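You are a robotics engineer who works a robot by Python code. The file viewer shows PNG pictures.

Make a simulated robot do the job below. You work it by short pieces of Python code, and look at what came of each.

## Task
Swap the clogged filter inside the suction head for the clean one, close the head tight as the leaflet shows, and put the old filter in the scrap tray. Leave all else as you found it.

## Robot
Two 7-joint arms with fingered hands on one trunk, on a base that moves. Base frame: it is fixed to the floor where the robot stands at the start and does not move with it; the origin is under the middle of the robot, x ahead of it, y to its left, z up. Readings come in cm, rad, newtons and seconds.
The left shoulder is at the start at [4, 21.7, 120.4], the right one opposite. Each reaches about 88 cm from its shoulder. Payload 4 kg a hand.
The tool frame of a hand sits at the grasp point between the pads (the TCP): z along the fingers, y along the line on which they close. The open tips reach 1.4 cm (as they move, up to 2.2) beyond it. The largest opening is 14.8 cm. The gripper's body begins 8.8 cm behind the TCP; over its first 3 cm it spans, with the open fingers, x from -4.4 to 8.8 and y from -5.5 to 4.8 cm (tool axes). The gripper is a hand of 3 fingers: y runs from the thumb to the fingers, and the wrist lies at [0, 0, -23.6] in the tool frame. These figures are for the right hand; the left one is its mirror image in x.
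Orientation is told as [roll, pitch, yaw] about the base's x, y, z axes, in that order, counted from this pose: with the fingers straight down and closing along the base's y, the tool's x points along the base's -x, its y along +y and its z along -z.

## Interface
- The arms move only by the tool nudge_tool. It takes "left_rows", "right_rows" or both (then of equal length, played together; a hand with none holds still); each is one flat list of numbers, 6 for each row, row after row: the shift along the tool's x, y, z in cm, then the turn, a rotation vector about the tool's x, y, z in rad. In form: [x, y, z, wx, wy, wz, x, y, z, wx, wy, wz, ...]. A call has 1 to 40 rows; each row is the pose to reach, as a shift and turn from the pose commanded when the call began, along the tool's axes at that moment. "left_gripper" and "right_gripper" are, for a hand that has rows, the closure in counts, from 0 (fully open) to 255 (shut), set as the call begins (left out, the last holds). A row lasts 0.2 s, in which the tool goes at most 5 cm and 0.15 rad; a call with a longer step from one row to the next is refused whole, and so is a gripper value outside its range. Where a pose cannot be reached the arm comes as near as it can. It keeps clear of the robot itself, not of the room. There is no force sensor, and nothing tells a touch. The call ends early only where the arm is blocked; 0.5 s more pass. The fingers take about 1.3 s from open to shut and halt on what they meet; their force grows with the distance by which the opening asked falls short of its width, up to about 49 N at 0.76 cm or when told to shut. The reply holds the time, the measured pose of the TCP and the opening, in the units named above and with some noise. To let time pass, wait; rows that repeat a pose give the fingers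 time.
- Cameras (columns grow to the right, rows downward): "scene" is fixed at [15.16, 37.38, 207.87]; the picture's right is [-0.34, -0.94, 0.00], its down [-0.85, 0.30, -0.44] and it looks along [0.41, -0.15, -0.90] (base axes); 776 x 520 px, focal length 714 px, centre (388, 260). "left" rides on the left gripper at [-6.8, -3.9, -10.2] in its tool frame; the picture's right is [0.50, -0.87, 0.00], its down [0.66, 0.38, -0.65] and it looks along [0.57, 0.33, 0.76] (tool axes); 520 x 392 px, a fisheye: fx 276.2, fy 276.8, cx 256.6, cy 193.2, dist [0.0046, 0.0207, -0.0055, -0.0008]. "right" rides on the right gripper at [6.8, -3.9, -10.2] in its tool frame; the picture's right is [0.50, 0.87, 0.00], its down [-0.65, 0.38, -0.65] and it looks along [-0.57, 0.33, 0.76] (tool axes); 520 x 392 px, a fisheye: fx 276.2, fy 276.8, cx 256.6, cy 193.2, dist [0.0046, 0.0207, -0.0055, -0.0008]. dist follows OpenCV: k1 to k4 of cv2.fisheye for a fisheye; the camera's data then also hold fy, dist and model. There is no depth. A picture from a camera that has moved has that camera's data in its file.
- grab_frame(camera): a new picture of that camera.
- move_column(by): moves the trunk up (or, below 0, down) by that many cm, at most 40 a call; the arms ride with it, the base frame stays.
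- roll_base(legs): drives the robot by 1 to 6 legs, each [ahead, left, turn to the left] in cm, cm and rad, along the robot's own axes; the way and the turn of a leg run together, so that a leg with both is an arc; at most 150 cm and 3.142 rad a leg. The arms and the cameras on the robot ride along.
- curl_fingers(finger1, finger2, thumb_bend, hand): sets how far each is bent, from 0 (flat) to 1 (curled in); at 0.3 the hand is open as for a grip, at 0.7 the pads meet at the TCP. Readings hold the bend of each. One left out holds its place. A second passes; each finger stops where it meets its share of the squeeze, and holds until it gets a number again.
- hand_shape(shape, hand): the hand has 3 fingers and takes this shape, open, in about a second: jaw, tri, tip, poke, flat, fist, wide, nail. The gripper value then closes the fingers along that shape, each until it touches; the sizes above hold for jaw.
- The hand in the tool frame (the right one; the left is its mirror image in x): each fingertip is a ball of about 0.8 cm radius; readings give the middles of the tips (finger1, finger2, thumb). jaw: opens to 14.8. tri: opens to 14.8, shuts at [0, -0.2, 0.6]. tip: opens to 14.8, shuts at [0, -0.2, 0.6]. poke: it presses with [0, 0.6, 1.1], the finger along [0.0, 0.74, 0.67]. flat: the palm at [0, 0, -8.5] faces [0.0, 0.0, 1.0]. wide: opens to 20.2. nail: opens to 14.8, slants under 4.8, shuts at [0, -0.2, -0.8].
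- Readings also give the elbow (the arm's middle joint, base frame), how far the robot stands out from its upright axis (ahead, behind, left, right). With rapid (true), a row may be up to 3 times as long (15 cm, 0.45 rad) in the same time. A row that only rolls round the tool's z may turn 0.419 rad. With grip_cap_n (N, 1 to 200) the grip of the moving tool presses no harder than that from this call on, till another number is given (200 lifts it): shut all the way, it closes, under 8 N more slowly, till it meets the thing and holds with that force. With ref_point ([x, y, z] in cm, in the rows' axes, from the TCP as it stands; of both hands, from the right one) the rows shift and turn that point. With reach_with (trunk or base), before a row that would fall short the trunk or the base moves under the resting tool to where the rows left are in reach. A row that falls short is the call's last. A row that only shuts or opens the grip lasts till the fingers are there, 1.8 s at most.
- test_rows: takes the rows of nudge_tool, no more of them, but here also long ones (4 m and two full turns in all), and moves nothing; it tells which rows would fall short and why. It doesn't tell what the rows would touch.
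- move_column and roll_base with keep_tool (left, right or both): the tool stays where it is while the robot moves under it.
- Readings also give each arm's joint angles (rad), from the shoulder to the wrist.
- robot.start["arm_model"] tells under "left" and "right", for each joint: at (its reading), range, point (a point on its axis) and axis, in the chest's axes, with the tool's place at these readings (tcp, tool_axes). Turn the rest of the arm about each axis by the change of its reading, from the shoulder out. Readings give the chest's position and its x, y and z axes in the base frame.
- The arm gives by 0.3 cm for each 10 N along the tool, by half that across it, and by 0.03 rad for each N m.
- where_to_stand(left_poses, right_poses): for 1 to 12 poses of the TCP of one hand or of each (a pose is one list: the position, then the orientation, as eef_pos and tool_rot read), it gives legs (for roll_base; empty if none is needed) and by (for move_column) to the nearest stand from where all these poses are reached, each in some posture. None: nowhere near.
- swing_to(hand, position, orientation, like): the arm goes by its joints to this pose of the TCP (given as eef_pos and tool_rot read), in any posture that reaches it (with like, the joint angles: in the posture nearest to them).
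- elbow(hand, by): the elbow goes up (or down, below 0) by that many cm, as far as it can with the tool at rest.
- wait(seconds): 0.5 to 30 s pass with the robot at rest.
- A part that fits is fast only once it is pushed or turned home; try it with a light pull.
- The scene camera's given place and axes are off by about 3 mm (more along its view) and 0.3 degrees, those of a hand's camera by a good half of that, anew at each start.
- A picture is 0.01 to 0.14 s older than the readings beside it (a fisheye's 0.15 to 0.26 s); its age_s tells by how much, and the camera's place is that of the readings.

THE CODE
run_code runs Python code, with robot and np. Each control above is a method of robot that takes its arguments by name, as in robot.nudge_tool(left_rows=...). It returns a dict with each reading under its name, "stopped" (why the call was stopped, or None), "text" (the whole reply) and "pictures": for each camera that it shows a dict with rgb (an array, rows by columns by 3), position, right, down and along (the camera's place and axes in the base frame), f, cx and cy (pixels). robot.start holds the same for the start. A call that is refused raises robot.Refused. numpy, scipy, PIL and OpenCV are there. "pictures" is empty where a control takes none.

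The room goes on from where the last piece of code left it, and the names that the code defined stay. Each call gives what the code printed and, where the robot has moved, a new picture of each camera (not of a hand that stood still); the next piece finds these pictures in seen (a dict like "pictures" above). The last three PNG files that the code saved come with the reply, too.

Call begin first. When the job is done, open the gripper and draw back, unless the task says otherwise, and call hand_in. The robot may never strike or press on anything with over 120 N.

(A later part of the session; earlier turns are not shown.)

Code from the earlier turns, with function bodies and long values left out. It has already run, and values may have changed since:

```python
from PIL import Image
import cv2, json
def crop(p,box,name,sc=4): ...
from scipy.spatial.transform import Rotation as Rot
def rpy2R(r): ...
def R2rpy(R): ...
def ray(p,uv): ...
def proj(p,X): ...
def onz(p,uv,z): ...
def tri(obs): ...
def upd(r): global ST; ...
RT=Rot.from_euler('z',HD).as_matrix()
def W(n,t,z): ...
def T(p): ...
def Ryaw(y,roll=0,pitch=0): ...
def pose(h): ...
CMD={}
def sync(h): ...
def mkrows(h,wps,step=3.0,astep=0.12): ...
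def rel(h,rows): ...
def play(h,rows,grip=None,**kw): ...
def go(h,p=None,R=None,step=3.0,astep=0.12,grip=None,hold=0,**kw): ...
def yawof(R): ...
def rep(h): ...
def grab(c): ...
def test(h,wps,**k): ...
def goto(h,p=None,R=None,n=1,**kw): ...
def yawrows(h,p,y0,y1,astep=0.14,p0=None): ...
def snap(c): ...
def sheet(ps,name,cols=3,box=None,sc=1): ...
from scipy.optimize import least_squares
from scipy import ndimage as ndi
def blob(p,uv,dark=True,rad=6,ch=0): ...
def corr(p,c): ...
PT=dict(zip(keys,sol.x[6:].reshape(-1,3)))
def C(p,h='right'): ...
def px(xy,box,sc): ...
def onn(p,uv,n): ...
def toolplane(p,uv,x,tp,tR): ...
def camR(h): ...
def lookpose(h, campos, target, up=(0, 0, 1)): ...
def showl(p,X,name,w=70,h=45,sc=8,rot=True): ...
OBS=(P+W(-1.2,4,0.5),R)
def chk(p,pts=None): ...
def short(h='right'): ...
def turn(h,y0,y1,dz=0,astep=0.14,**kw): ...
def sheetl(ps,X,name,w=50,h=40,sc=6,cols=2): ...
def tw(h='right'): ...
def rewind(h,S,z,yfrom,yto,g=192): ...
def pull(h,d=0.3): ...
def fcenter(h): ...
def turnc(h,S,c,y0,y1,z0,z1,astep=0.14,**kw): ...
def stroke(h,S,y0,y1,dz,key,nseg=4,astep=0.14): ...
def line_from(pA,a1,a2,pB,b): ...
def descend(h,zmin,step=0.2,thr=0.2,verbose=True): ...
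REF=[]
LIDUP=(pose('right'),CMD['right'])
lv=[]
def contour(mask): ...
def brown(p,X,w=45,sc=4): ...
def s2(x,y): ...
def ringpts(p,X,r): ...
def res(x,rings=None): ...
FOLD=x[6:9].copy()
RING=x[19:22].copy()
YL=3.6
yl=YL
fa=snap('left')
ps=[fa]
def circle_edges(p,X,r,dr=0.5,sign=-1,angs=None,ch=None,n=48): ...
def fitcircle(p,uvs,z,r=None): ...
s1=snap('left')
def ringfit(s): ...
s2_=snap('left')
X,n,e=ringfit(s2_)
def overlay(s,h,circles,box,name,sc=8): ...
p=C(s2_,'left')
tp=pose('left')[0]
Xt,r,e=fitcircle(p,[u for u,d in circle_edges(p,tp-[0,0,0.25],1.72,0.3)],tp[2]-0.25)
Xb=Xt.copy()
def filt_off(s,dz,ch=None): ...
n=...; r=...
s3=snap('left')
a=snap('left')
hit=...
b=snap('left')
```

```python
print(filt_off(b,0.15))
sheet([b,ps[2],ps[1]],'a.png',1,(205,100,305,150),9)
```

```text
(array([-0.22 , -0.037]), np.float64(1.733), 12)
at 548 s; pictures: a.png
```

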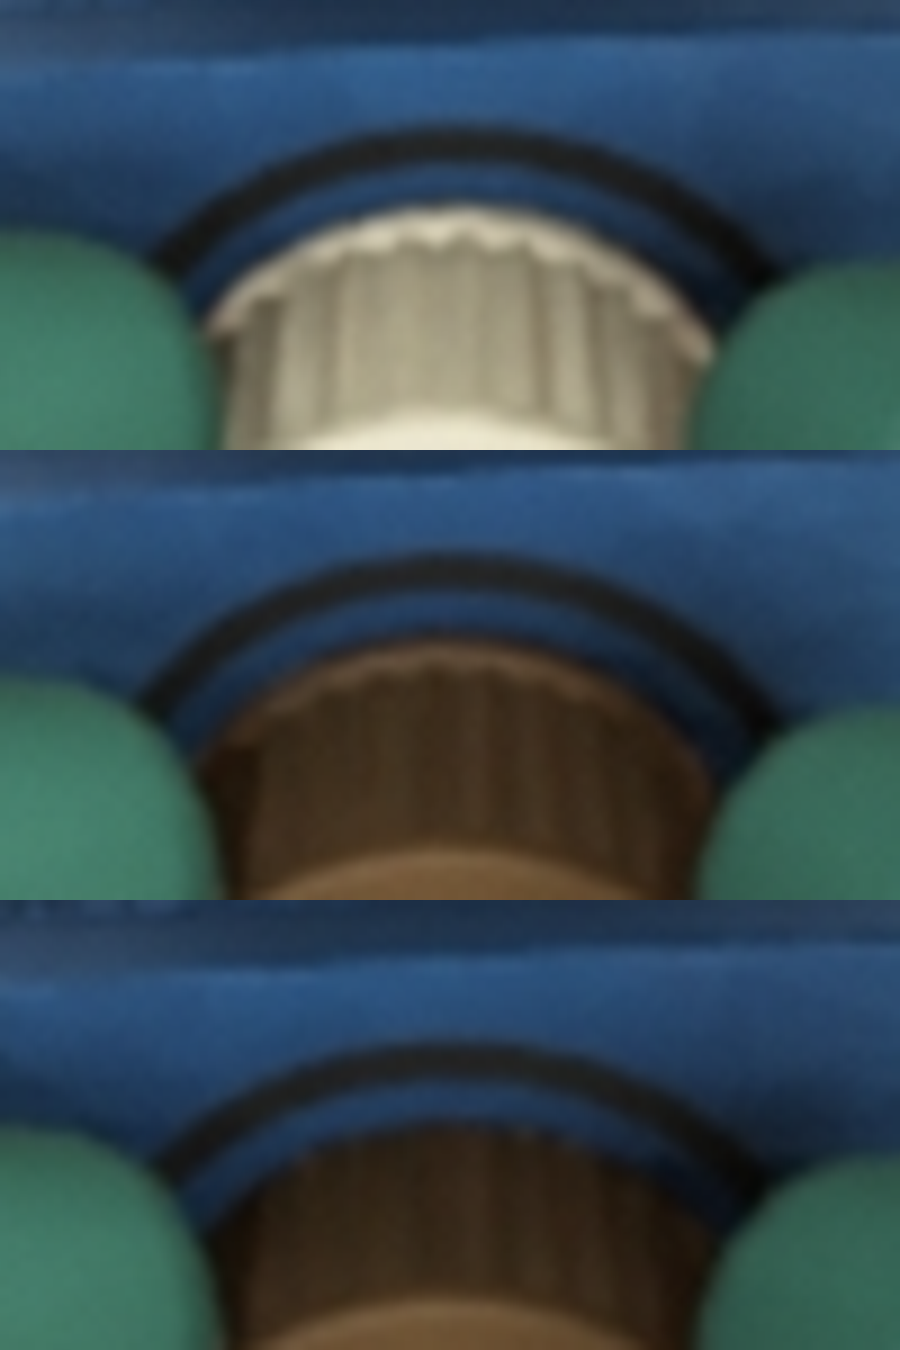

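```python
go('left',CMD['left'][0]+W(0.14,0.02,0.1),hold=1); short('left'); a=snap('left'); print(filt_off(a,0.15))
for z in (92.0,91.8):
    go('left',[*CMD['left'][0][:2],z],hold=1); short('left')
b=snap('left'); print(filt_off(b,0.15))
sheet([a,b],'a.png',1,(205,100,305,150),9)
```

```text
T [66.618  0.759 92.36 ] err [ 0.089 -0.124  0.16 ] yaw -2.682 yerr 0.001 gap 2.99 [[-2.05, 1.21, 0.59], [1.9, 1.15, 0.54], [-0.01, -2.1, 0.5]] q7 2.747
(array([-0.028, -0.03 ]), np.float64(1.748), 5)
T [66.59  0.9  92.02] err [0.061 0.017 0.02 ] yaw -2.682 yerr 0.001 gap 3.02 [[-2.05, 1.21, 0.59], [1.9, 1.15, 0.54], [-0.01, -2.1, 0.5]] q7 2.747
T [66.653  0.905 91.8  ] err [0.124 0.022 0.   ] yaw -2.682 yerr 0.001 gap 3.01 [[-2.05, 1.21, 0.59], [1.9, 1.15, 0.54], [-0.01, -2.1, 0.5]] q7 2.745
(array([0.117, 0.028]), np.float64(1.775), 5)
at 552 s; pictures: scene, left, a.png
```

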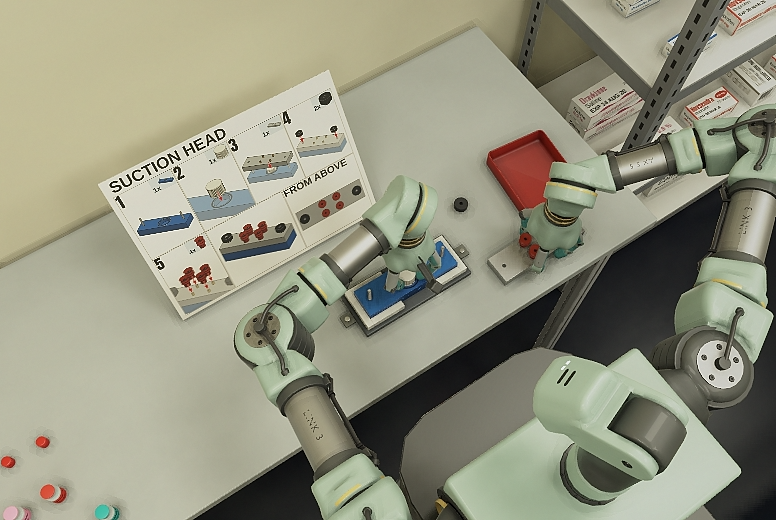

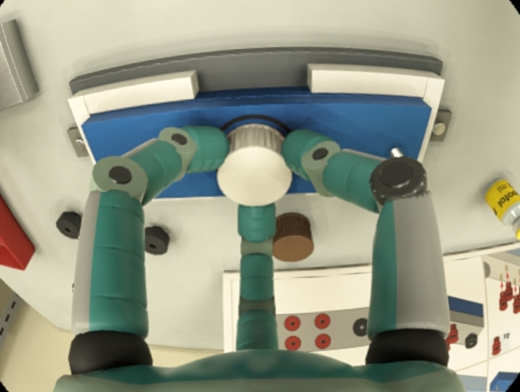

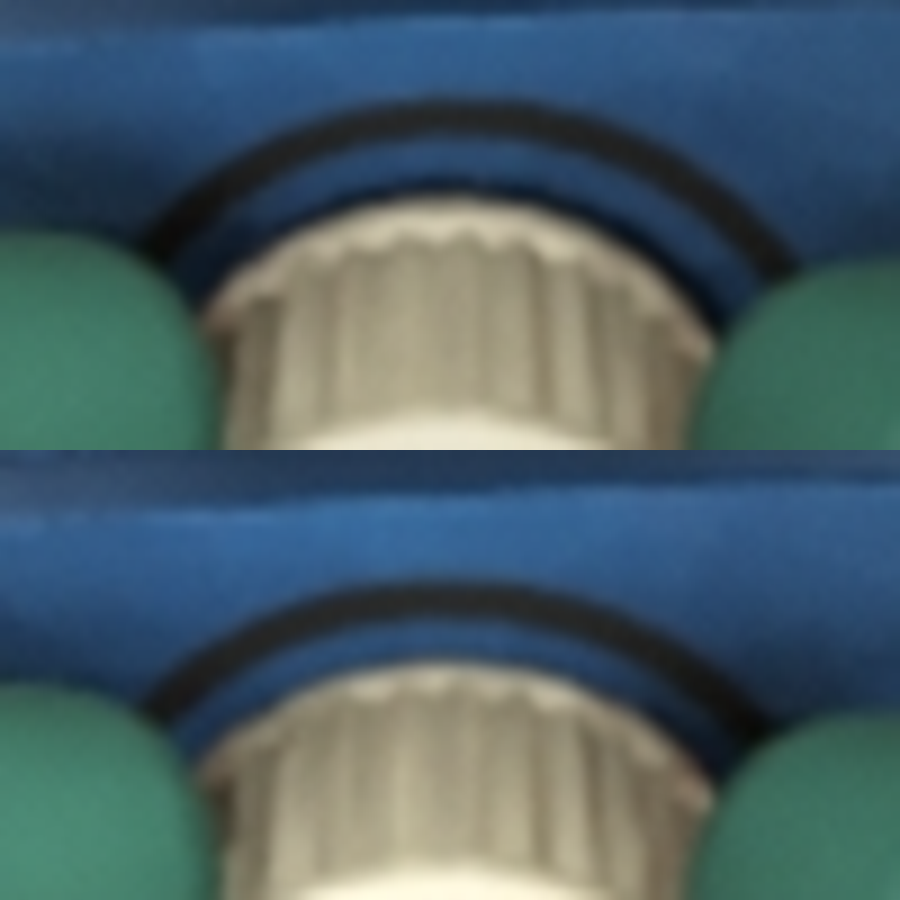

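```python
go('left',CMD['left'][0]+W(-0.06,-0.04,0))
print(descend('left',90.95,step=0.2,thr=0.2)); short('left'); a=snap('left')
go('left',[*CMD['left'][0][:2],pose('left')[0][2]+0.08]); go('left',grip=170,hold=2); short('left'); b=snap('left')
go('left',CMD['left'][0]+[0,0,3],step=1); go('left',CMD['left'][0]+[0,0,4.5],grip=0); sync('left')
nv=[]
for (n,t,z,y1) in [(66.6,1.5,99,3.665),(66.6,2,99,2.094),(66.6,1.5,99,0.524)]:
    play('left',yawrows('left',W(n,t,z),yl,y1)); yl=y1; sync('left'); nv.append(snap('left'))
sheet([a,b,fa],'a.png',3,(180,90,330,230),3.6)
sheet(nv+lv[:3],'b.png',3,(205,55,315,160),4.5)
```

```text
cmd 91.60 z 91.60 [ 0.166 -0.057  0.   ]
  cmd 91.40 z 91.47 [ 0.042 -0.017  0.07 ]
  cmd 91.20 z 91.26 [ 0.133 -0.152  0.06 ]
  cmd 91.00 z 91.25 [ 0.131 -0.162  0.25 ]
True
T [66.599  0.682 91.25 ] err [ 0.131 -0.162  0.25 ] yaw -2.682 yerr 0.001 gap 3.03 [[-2.05, 1.21, 0.59], [1.9, 1.15, 0.54], [-0.01, -2.1, 0.5]] q7 2.749
T [66.51  0.61 91.56] err [ 0.042 -0.233  0.23 ] yaw -2.682 yerr 0.001 gap 4.87 [[-2.79, 1.54, 0.66], [2.8, 1.57, 0.65], [-0.04, -3.22, 0.62]] q7 2.749
at 569 s; pictures: scene, left, a.png, b.png
```

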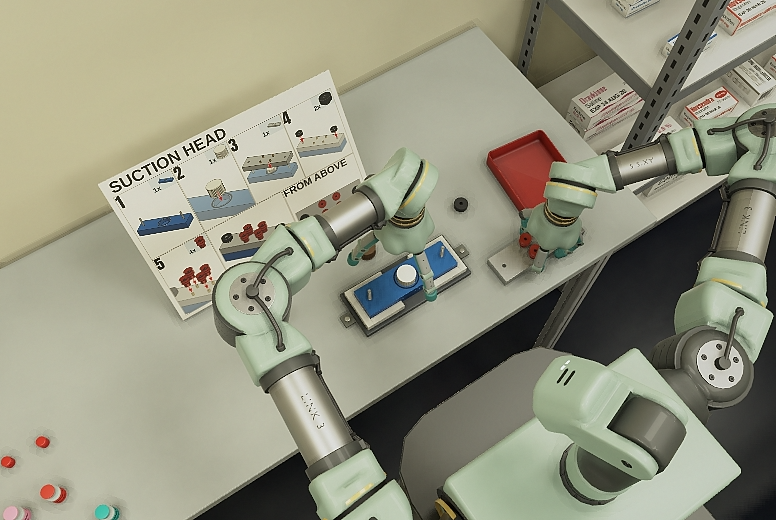

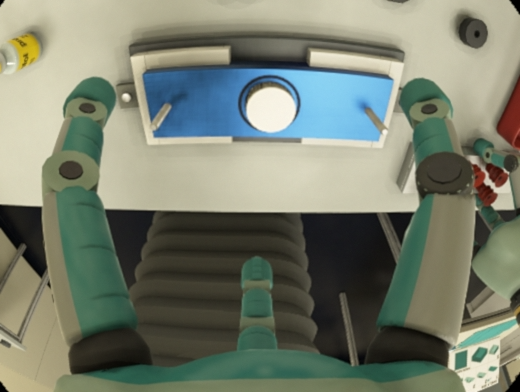

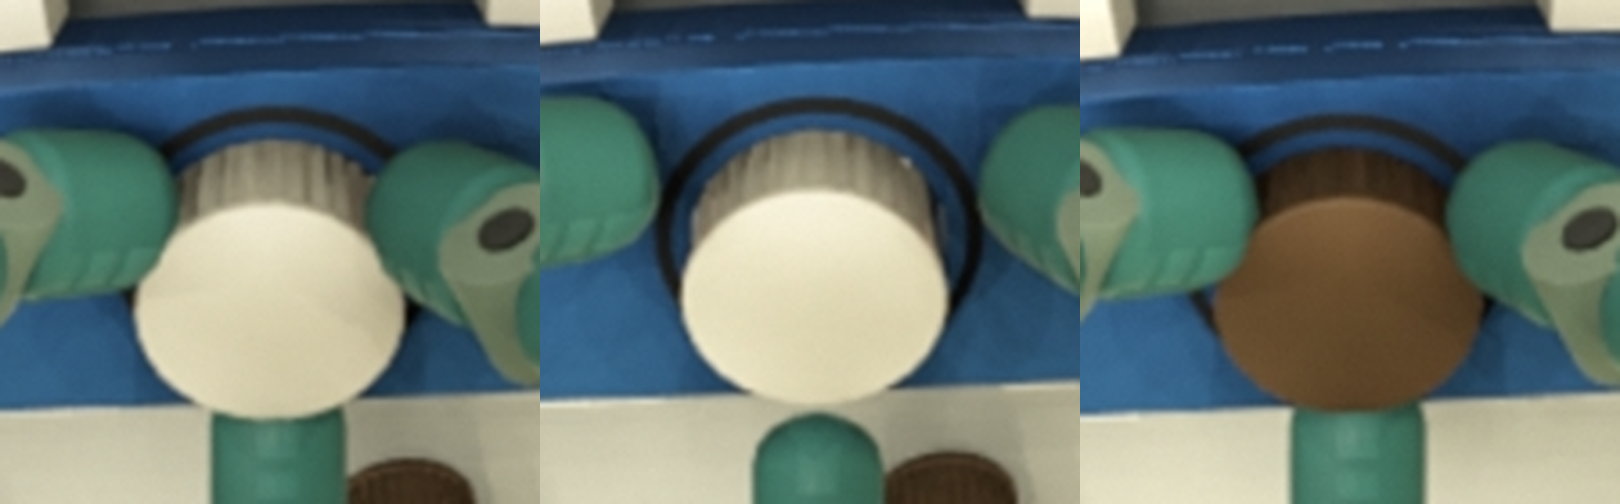

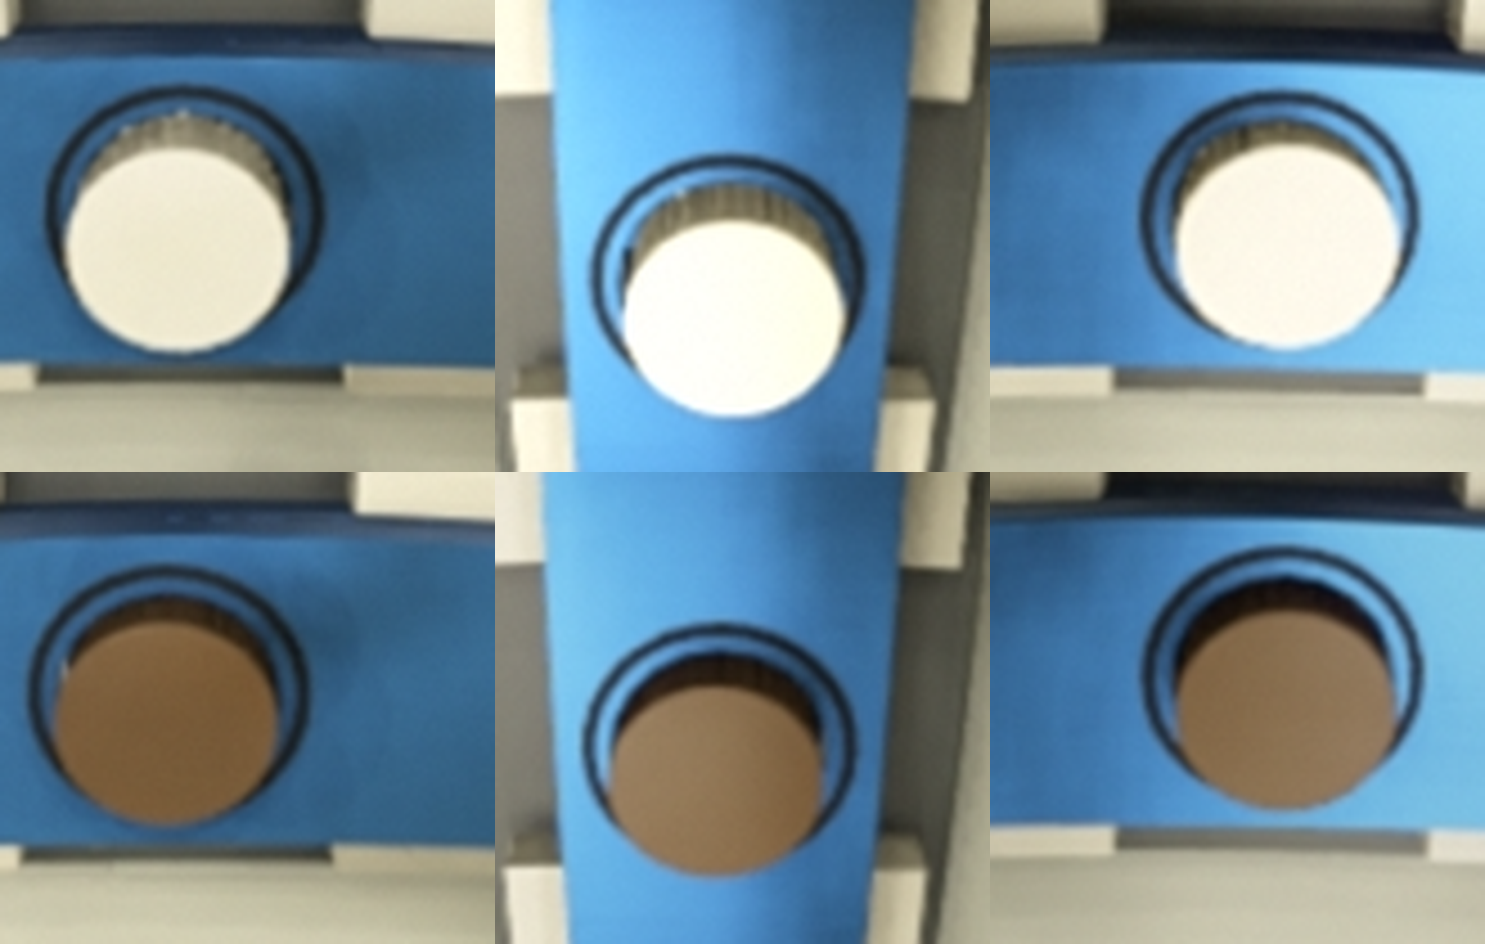

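```python
def fit3(vs,X0,r,edgefn):
    pts=[edgefn(v) for v in vs]
    def f(x): return np.concatenate([np.linalg.norm((np.array([onz(v,uv,x[2]) for uv in cn])-x[:3])[:,:2],axis=1)-x[3] for v,cn in zip(vs,pts)])
    s=least_squares(f,[*X0,r],loss='cauchy',f_scale=0.04); return s.x[:3],s.x[3]
vs=[C(v,'left') for v in nv]
Xf,r=fit3(vs,FOLD,1.75,lambda v:[u for u,d in circle_edges(v,FOLD,1.75,0.3,ch=0)]); print('new',T(Xf),r)
Xr,r=fit3(vs,RING,2.25,lambda v:ringpts(v,RING,2.25)); print('ring',T(Xr),r)
vs=[C(v,'left') for v in lv[:3]]
Xo,r=fit3(vs,FOLD,1.75,lambda v:[u for u,d in circle_edges(v,FOLD,1.75,0.3,ch=0)]); print('old',T(Xo),r)
Xr0,r=fit3(vs,RING,2.25,lambda v:ringpts(v,RING,2.25)); print('ring',T(Xr0),r)
```

```text
new [66.571  0.624 90.999] 1.7772611888516805
ring [66.504  0.695 89.704] 2.2358200506513737
old [66.434  0.633 90.896] 1.7596048614446136
ring [66.493  0.632 89.619] 2.2372499621127564
at 569 s; pictures: none, as the robot has not moved
```

```python
play('left',yawrows('left',W(62,18,104),yl,2.6)); 
play('left',mkrows('left',[(OBS[0]+[0,0,7],OBS[1]),OBS])); sync('left'); goto('left',*OBS); rep('left')
a=snap('right')
go('right',CMD['right'][0]+[0,0,2],step=0.4); short()
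go('right',W(57.6,-24,98.6),step=0.9)
Pup,Rup=LIDUP[1]
go('right',[Pup[0],Pup[1],98.6],Rup,step=1.2); short()
go('right',Pup,Rup,step=0.5,hold=1); short(); print('was',T(LIDUP[0][0]))
b=snap('right'); lb=snap('left')
sheet([REF[-1][2],b],'a.png',2,(120,0,440,300),2.5)
sheetl([REF[-1][3],lb],W(66.6,4,93),'b.png',w=50,h=50,sc=7,cols=2)
```

```text
left T [59.082 27.777 96.49 ] err [ 0.146 -0.194 -0.092] rerr [-0.003  0.002  0.001] yaw 2.579 gap 14.8 bend [0.3, 0.3, 0.3] 
   q [0.866, 1.285, -1.028, 2.271, -1.787, 1.002, 1.41] elb [ 34.553  63.921 113.9  ] t 577.1
T [ 57.566 -24.034  89.38 ] err [-0.034 -0.034 -0.22 ] yaw 1.578 yerr -0.001 gap 6.4 [[2.37, 1.64, 0.44], [-1.98, 1.55, 0.4], [0.0, -4.93, 0.68]] q7 0.667
T [65.113  0.4   98.52 ] err [-0.027 -0.28  -0.08 ] yaw 1.578 yerr -0.001 gap 6.4 [[2.37, 1.64, 0.44], [-1.98, 1.55, 0.4], [0.0, -4.93, 0.68]] q7 0.956
T [65.094  0.62  96.75 ] err [-0.046 -0.06  -0.22 ] yaw 1.578 yerr -0.001 gap 6.4 [[2.37, 1.64, 0.44], [-1.98, 1.55, 0.4], [0.0, -4.93, 0.68]] q7 0.976
was [65.113  0.575 96.77 ]
at 589 s; pictures: scene, right, left, a.png, b.png
```

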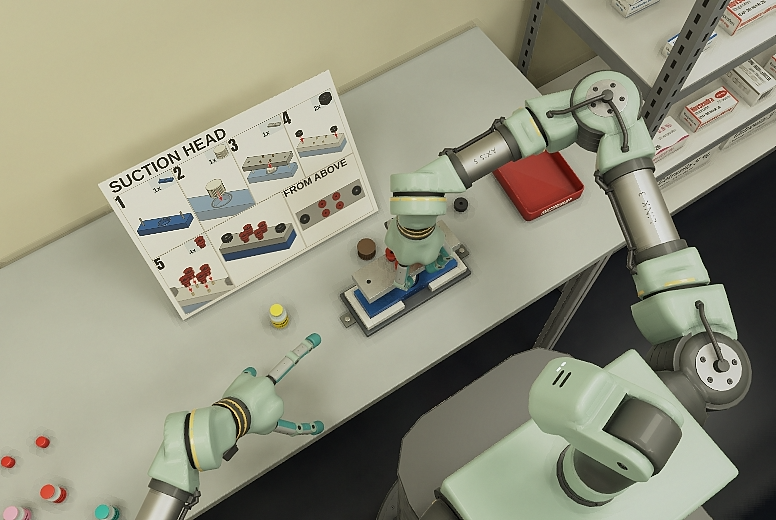

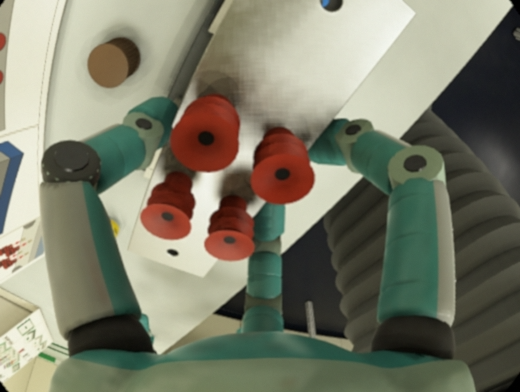

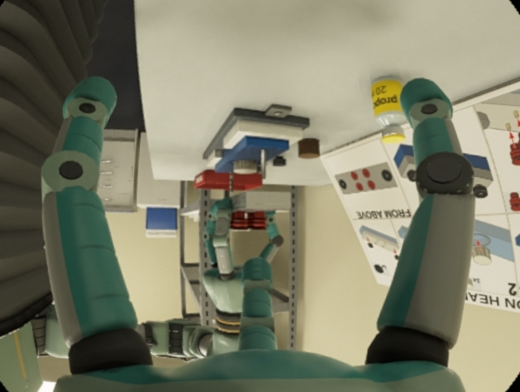

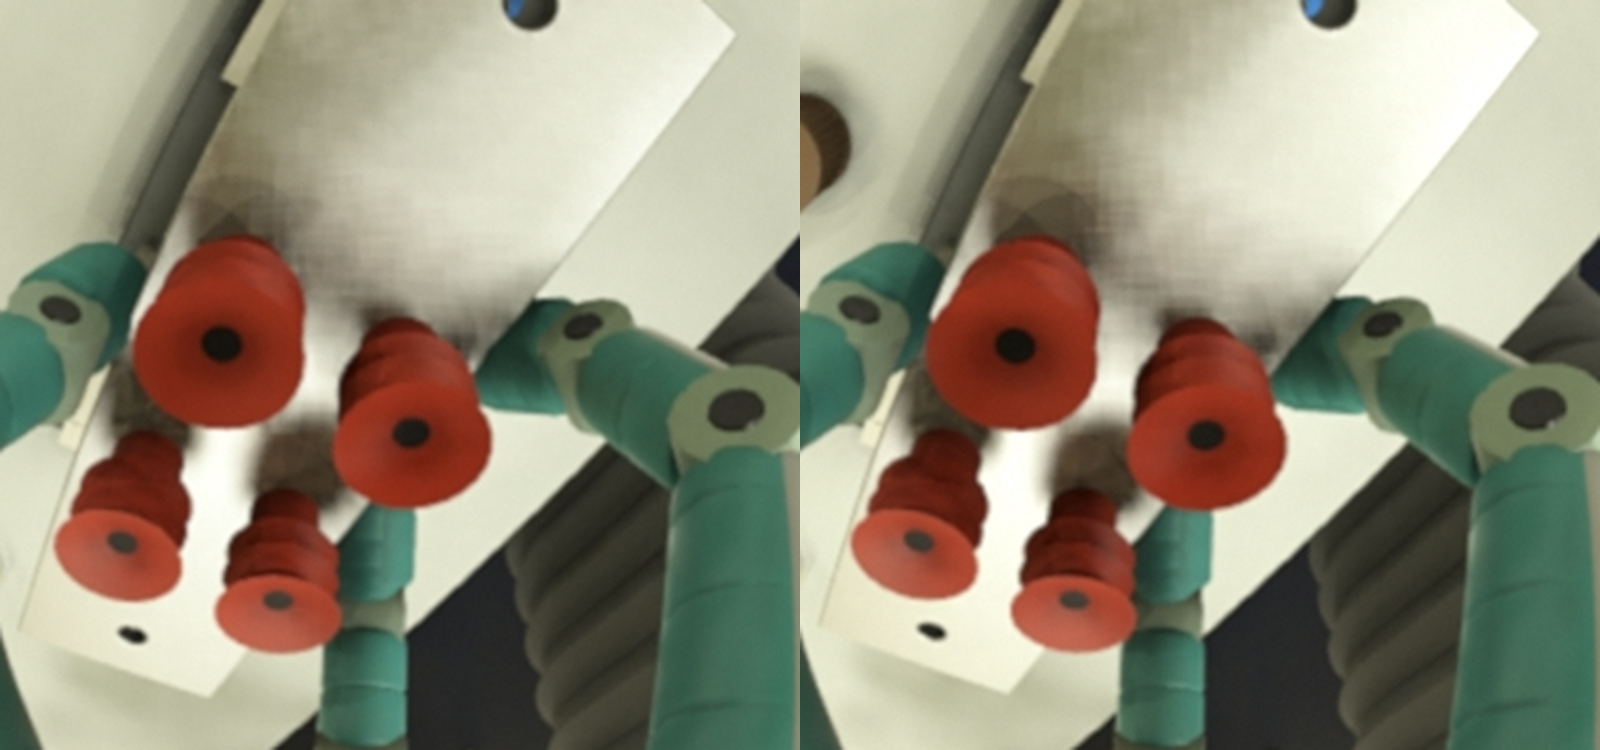

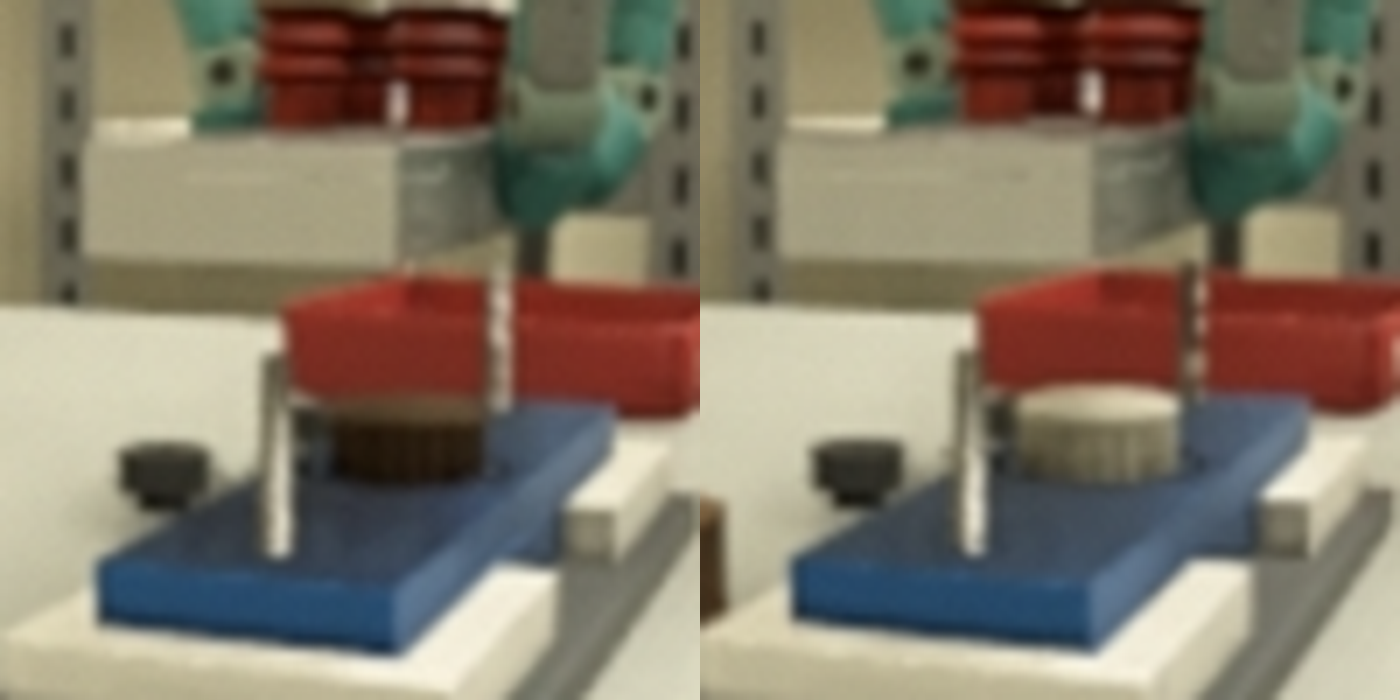

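```python
def darkblob(p,uv,rad=8,thr=0.5):
    g=p['rgb'][...,0].astype(float); u,v=int(round(uv[0])),int(round(uv[1]))
    for it in range(3):
        w=g[max(0,v-rad):v+rad+1,u-rad:u+rad+1]; lo,hi=np.percentile(w,3),np.percentile(w,75)
        m=np.clip((lo+thr*(hi-lo)-w),0,None); yy,xx=np.mgrid[max(0,v-rad):v+rad+1,u-rad:u+rad+1]
        c=np.array([(m*xx).sum(),(m*yy).sum()])/m.sum(); u,v=int(round(c[0])),int(round(c[1]))
    return c
def corner(p,uv):
    g=cv2.cvtColor(p['rgb'],cv2.COLOR_RGB2GRAY); c=np.array([[uv]],np.float32)
    return cv2.cornerSubPix(g,c,(5,5),(-1,-1),(3,40,0.01))[0,0].astype(float)
# lid model in its own frame, centred between the holes, top at z=0
ang=np.arctan2(*(T(PT['sL']-PT['sR'])[[0,1]]))
M={'c1':(-1.449,-2.098,2.25),'c2':(-1.449,2.098,2.25),'c3':(1.449,-2.098,2.25),'c4':(1.449,2.098,2.25),'hL':(0,7.83,0),'hR':(0,-7.83,0)}
G={'c3':(207,137),'c1':(283,173),'c4':(168,217),'c2':(230,240),'hL':(173,253)}
def holeR(p):
    g=ndi.gaussian_filter(p['rgb'][...,0].astype(float),0.5); pts=[]
    c0=np.array([332.,3.])
    for it in range(2):
        pts=[]
        for a in np.linspace(0.05,np.pi-0.05,20):
            rs=np.linspace(7,16,37); uv=c0+np.outer(rs,[np.cos(a),np.sin(a)]); v=ndi.map_coordinates(g,[uv[:,1],uv[:,0]],order=1); pts.append(uv[np.gradient(v).argmax()])
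        pts=np.array(pts); s=least_squares(lambda x:np.linalg.norm((pts-x)/[11.2,10.6],axis=1)-1,c0,loss='cauchy',f_scale=0.05); c0=s.x
    return c0
def lidpose(s,useL=True):
    p=C(s); f={k:darkblob(p,uv,rad=9 if k[0]=='c' else 8) for k,uv in G.items() if useL or k!='hL'}; f['hR']=holeR(p)
    X=np.array([M[k] for k in f]); U=np.array(list(f.values()))
    def tf(x,X): return (RT@(Rot.from_rotvec(x[3:]).apply(X)+x[:3]).T).T
    z0=s['tcp'][0][2]+0.3
    sol=least_squares(lambda x:(proj(p,tf(x,X))-U).ravel(),[66.6,0.6,z0,0,0,0]); x=sol.x
    H=[T(h) for h in tf(x,np.array([(0,-7.83,-2.1),(0,7.83,-2.1)]))]
    print('tcp',T(s['tcp'][0]),'holes(bottom) R',H[0],'L',H[1],'rot',x[3:],'rms %.2f'%np.std(sol.fun))
    return H,x
for r_ in REF[1:]: lidpose(r_[2])
print('now'); H,x=lidpose(b)
```

```text
tcp [64.935  0.473 93.29 ] holes(bottom) R [66.583 -7.106 91.505] L [66.747  8.553 91.538] rot [ 0.002  0.003 -0.01 ] rms 0.22
tcp [65.015  0.506 94.31 ] holes(bottom) R [66.523 -7.137 92.368] L [66.662  8.522 92.485] rot [ 0.008  0.006 -0.009] rms 0.24
tcp [65.13   0.427 94.94 ] holes(bottom) R [66.55  -7.203 93.172] L [66.656  8.455 93.352] rot [ 0.012  0.007 -0.007] rms 0.20
tcp [65.047  0.467 95.72 ] holes(bottom) R [66.758 -7.167 93.747] L [66.643  8.492 93.763] rot [0.001 0.007 0.007] rms 0.22
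tcp [65.113  0.575 96.77 ] holes(bottom) R [66.897 -7.168 94.786] L [66.776  8.492 94.826] rot [ 0.003 -0.001  0.008] rms 0.21
now
tcp [65.094  0.62  96.75 ] holes(bottom) R [66.846 -7.124 94.973] L [66.717  8.535 94.806] rot [-0.011 -0.     0.008] rms 0.21
at 589 s; pictures: none, as the robot has not moved
```

```python
TGT=np.array([66.545,0.685]); TYAW=-0.0096
def lidservo(zb,gain=1.0):
    s=snap('right'); H,x=lidpose(s)
    Rl=RT@Rot.from_rotvec(x[3:]).as_matrix(); pl=RT@x[:3]+Rl@np.array([0,0,-2.1])
    Rd=RT@Rot.from_rotvec([0,0,TYAW]).as_matrix(); pd=W(TGT[0],TGT[1],zb)
    dR=Rot.from_rotvec(Rot.from_matrix(Rd@Rl.T).as_rotvec()*gain).as_matrix()
    p,R=CMD['right']; dp=pd-pl; dp[:2]*=gain
    go('right',pl+dR@(p-pl)+dp,dR@R,step=0.3,hold=1)
lidservo(94.4); lidservo(93.9,0.8); lidservo(93.7,0.7)
b=snap('right'); H,x=lidpose(b); lb=snap('left')
sheetl([REF[3][3],lb],W(66.6,4,93),'b.png',w=40,h=40,sc=9,cols=2)
sheet([REF[3][2],b],'a.png',2,(180,0,440,120),3)
```

```text
tcp [65.094  0.62  96.75 ] holes(bottom) R [66.848 -7.124 94.971] L [66.718  8.535 94.807] rot [-0.01  -0.     0.008] rms 0.21
tcp [64.857  0.492 96.36 ] holes(bottom) R [66.446 -7.209 94.438] L [66.608  8.451 94.458] rot [ 0.001  0.006 -0.01 ] rms 0.21
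tcp [64.91   0.541 95.81 ] holes(bottom) R [66.507 -7.074 93.807] L [66.659  8.585 93.865] rot [ 0.004  0.    -0.01 ] rms 0.21
tcp [64.888  0.536 95.54 ] holes(bottom) R [66.473 -7.112 93.676] L [66.647  8.547 93.625] rot [-0.003 -0.005 -0.011] rms 0.19
at 594 s; pictures: scene, right, b.png, a.png
```

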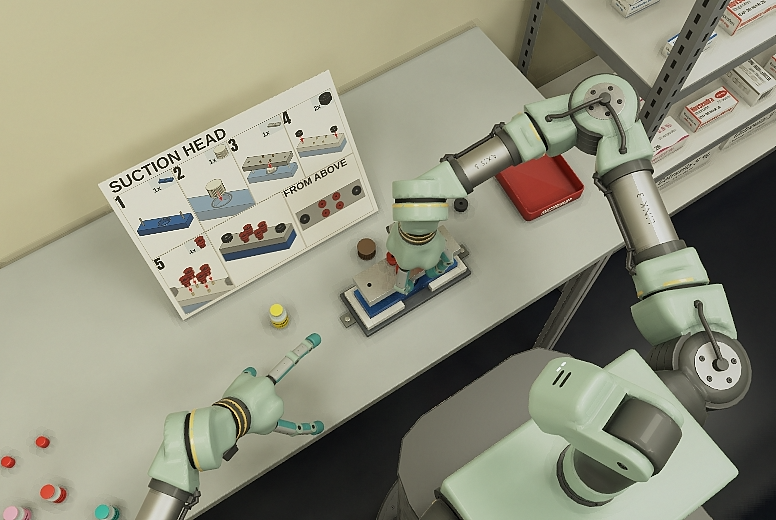

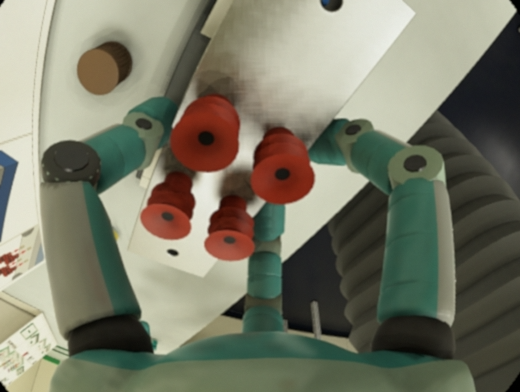

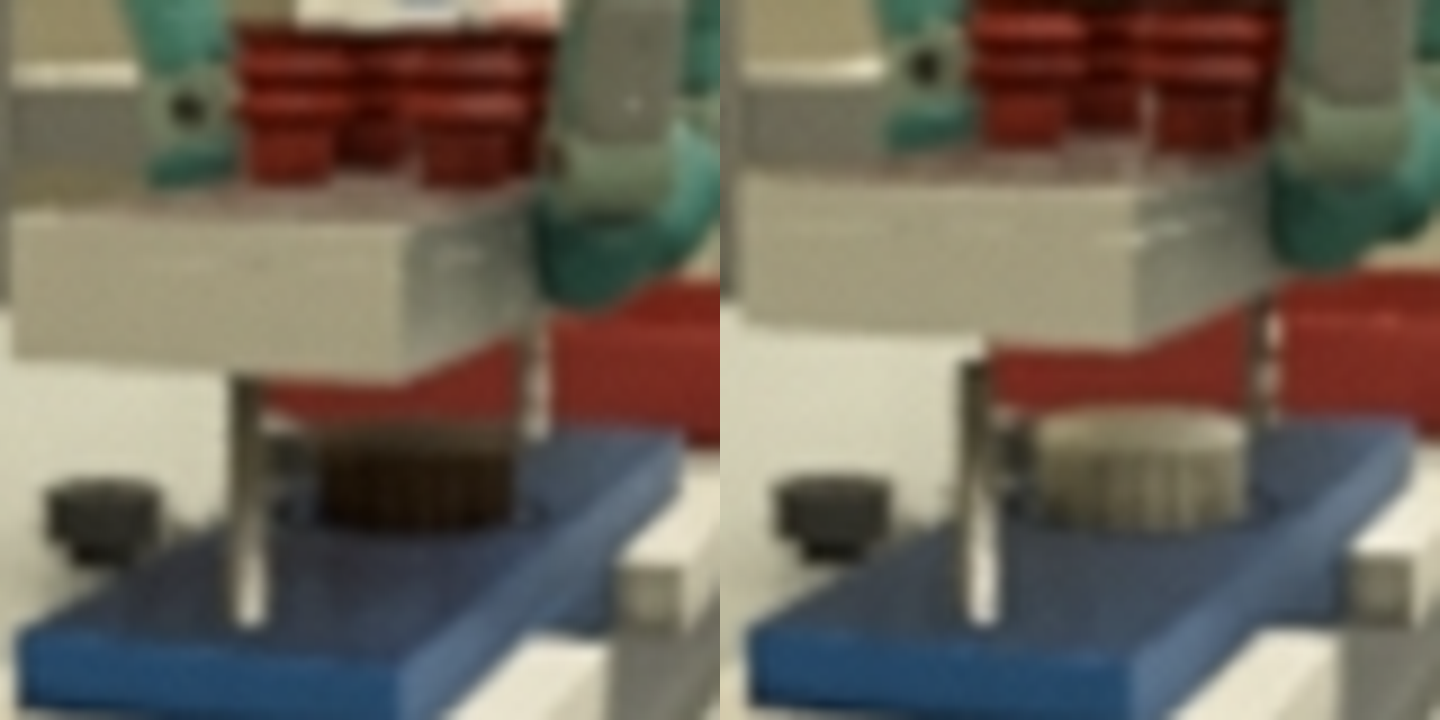

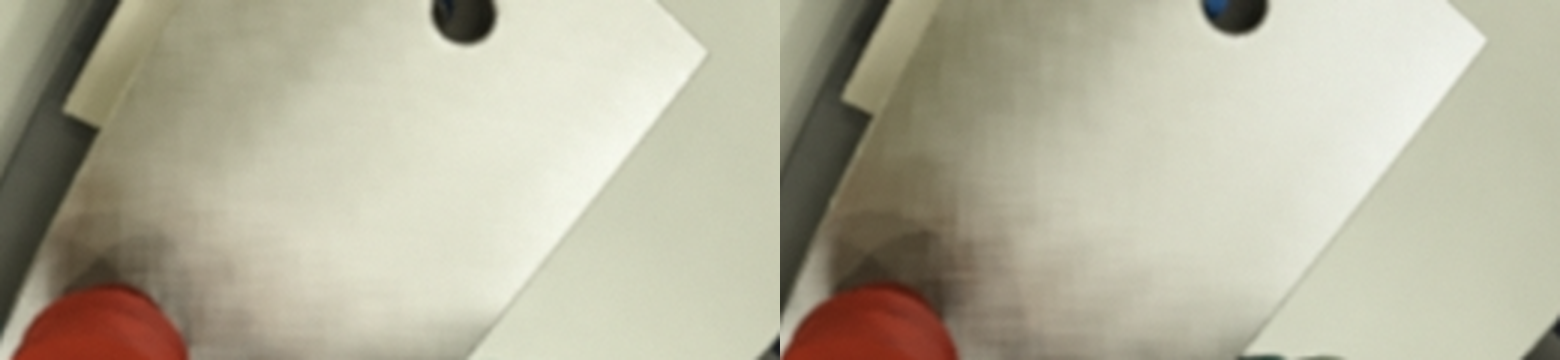

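```python
e0=(pose('right')[0]-CMD['right'][0])[2]; print(e0); ls=[]; rs=[]
for i in range(5):
    go('right',CMD['right'][0]-[0,0,0.22],hold=1); e=T(pose('right')[0]-CMD['right'][0]); print('err',e)
    s=snap('right'); H,x=lidpose(s); rs.append(s); ls.append(snap('left'))
    if e[2]-e0>0.3 or abs(x[3])>0.025: break
sheetl(ls,W(66.6,4,93),'b.png',w=40,h=35,sc=6,cols=3)
sheet(rs,'a.png',3,(300,0,370,40),6)
```

```text
-0.2488213256169587
err [-0.01  -0.134 -0.169]
tcp [64.869  0.541 95.4  ] holes(bottom) R [66.439 -7.149 93.427] L [66.617  8.51  93.407] rot [-0.001 -0.007 -0.011] rms 0.20
err [-0.011 -0.093 -0.289]
tcp [64.868  0.582 95.06 ] holes(bottom) R [66.42  -7.182 93.134] L [66.62   8.477 93.08 ] rot [-0.003 -0.004 -0.013] rms 0.19
err [ 0.005 -0.2   -0.239]
tcp [64.884  0.475 94.89 ] holes(bottom) R [66.507 -7.227 93.001] L [66.663  8.433 92.971] rot [-0.002 -0.006 -0.01 ] rms 0.19
err [-0.029 -0.171 -0.199]
tcp [64.85   0.504 94.71 ] holes(bottom) R [66.565 -7.138 92.887] L [66.762  8.521 92.853] rot [-0.002 -0.006 -0.013] rms 0.20
err [-0.004 -0.239 -0.189]
tcp [64.875  0.436 94.5  ] holes(bottom) R [66.588 -7.353 92.624] L [66.76   8.306 92.57 ] rot [-0.003 -0.005 -0.011] rms 0.21
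at 602 s; pictures: scene, right, b.png, a.png
```

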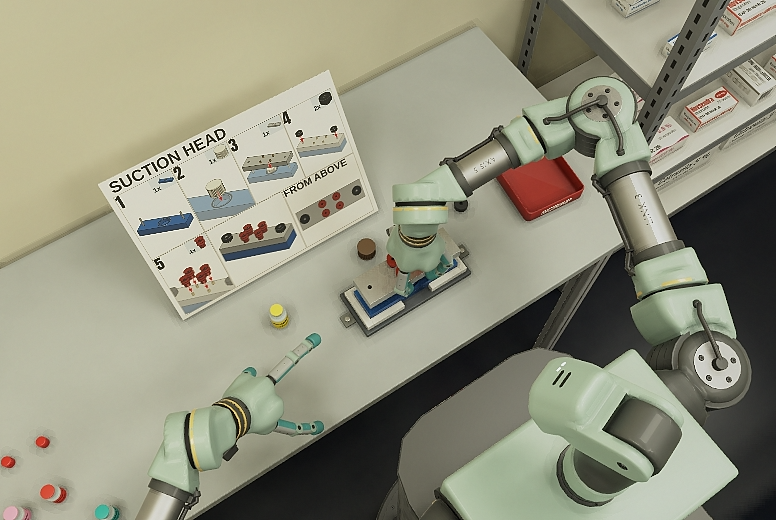

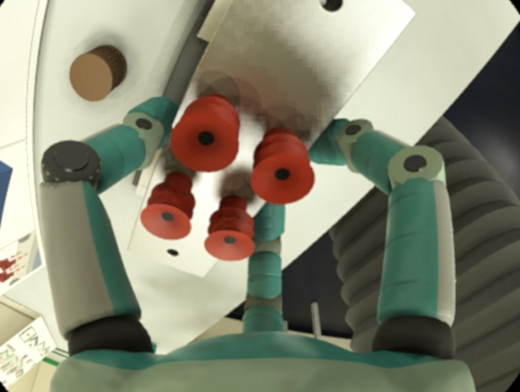

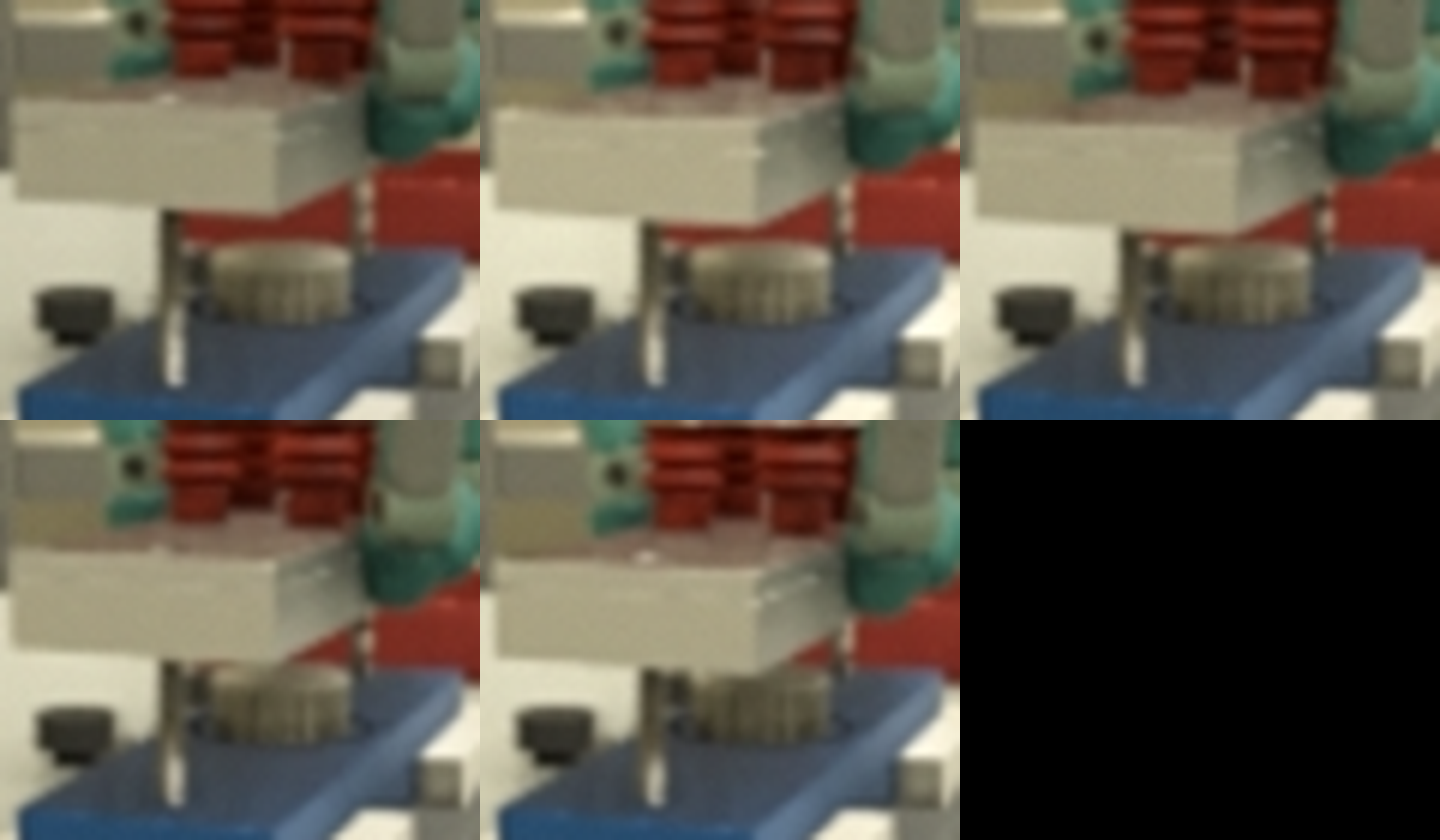

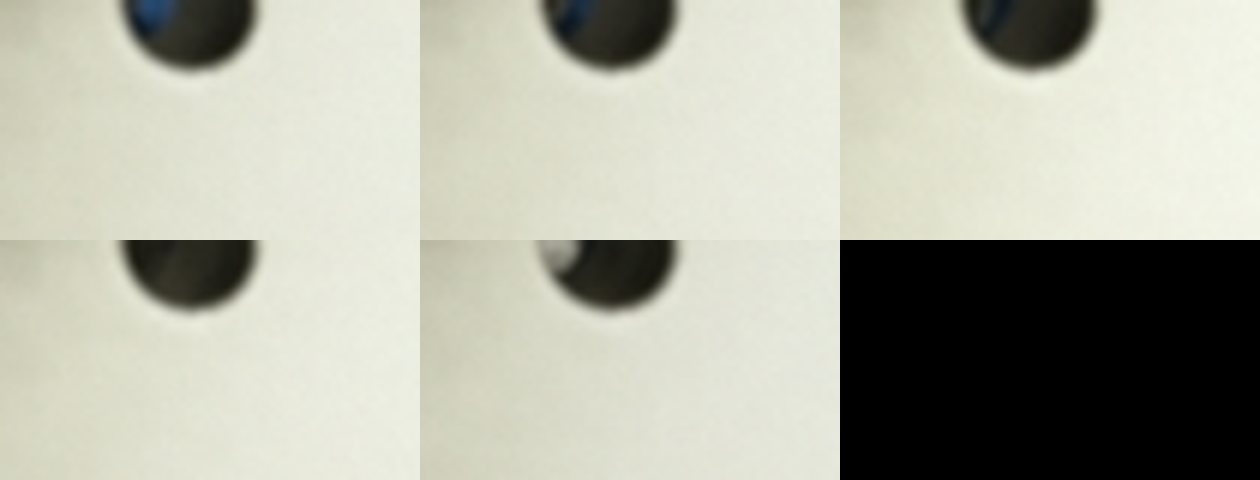

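```python
go('right',CMD['right'][0]+W(-0.02,0.06,0))
ls=[]; rs=[]
for i in range(13):
    go('right',CMD['right'][0]-[0,0,0.28]); e=T(pose('right')[0]-CMD['right'][0]); print('z %.2f'%pose('right')[0][2],'err',e)
    if i%3==2: rs.append(snap('right')); ls.append(snap('left'))
    if e[2]-e0>0.45: break
rs.append(snap('right')); ls.append(snap('left'))
sheetl(ls,W(66.6,4,92),'b.png',w=45,h=35,sc=5.5,cols=3)
sheet(rs,'a.png',3,(300,0,380,40),6)
```

```text
z 94.20 err [ 0.056 -0.175 -0.209]
z 94.04 err [-0.073 -0.154 -0.089]
z 93.68 err [-0.066 -0.166 -0.169]
z 93.47 err [-0.064 -0.074 -0.099]
z 93.19 err [ 0.103 -0.063 -0.099]
z 92.66 err [ 0.002 -0.1   -0.349]
z 92.48 err [ 0.154 -0.023 -0.249]
z 92.32 err [ 0.039 -0.16  -0.129]
z 91.93 err [ 0.068 -0.167 -0.239]
z 91.66 err [ 0.028 -0.075 -0.229]
z 91.50 err [ 0.126 -0.222 -0.109]
z 91.46 err [ 0.121 -0.201  0.131]
z 91.33 err [ 0.119 -0.21   0.281]
at 617 s; pictures: scene, right, b.png, a.png
```

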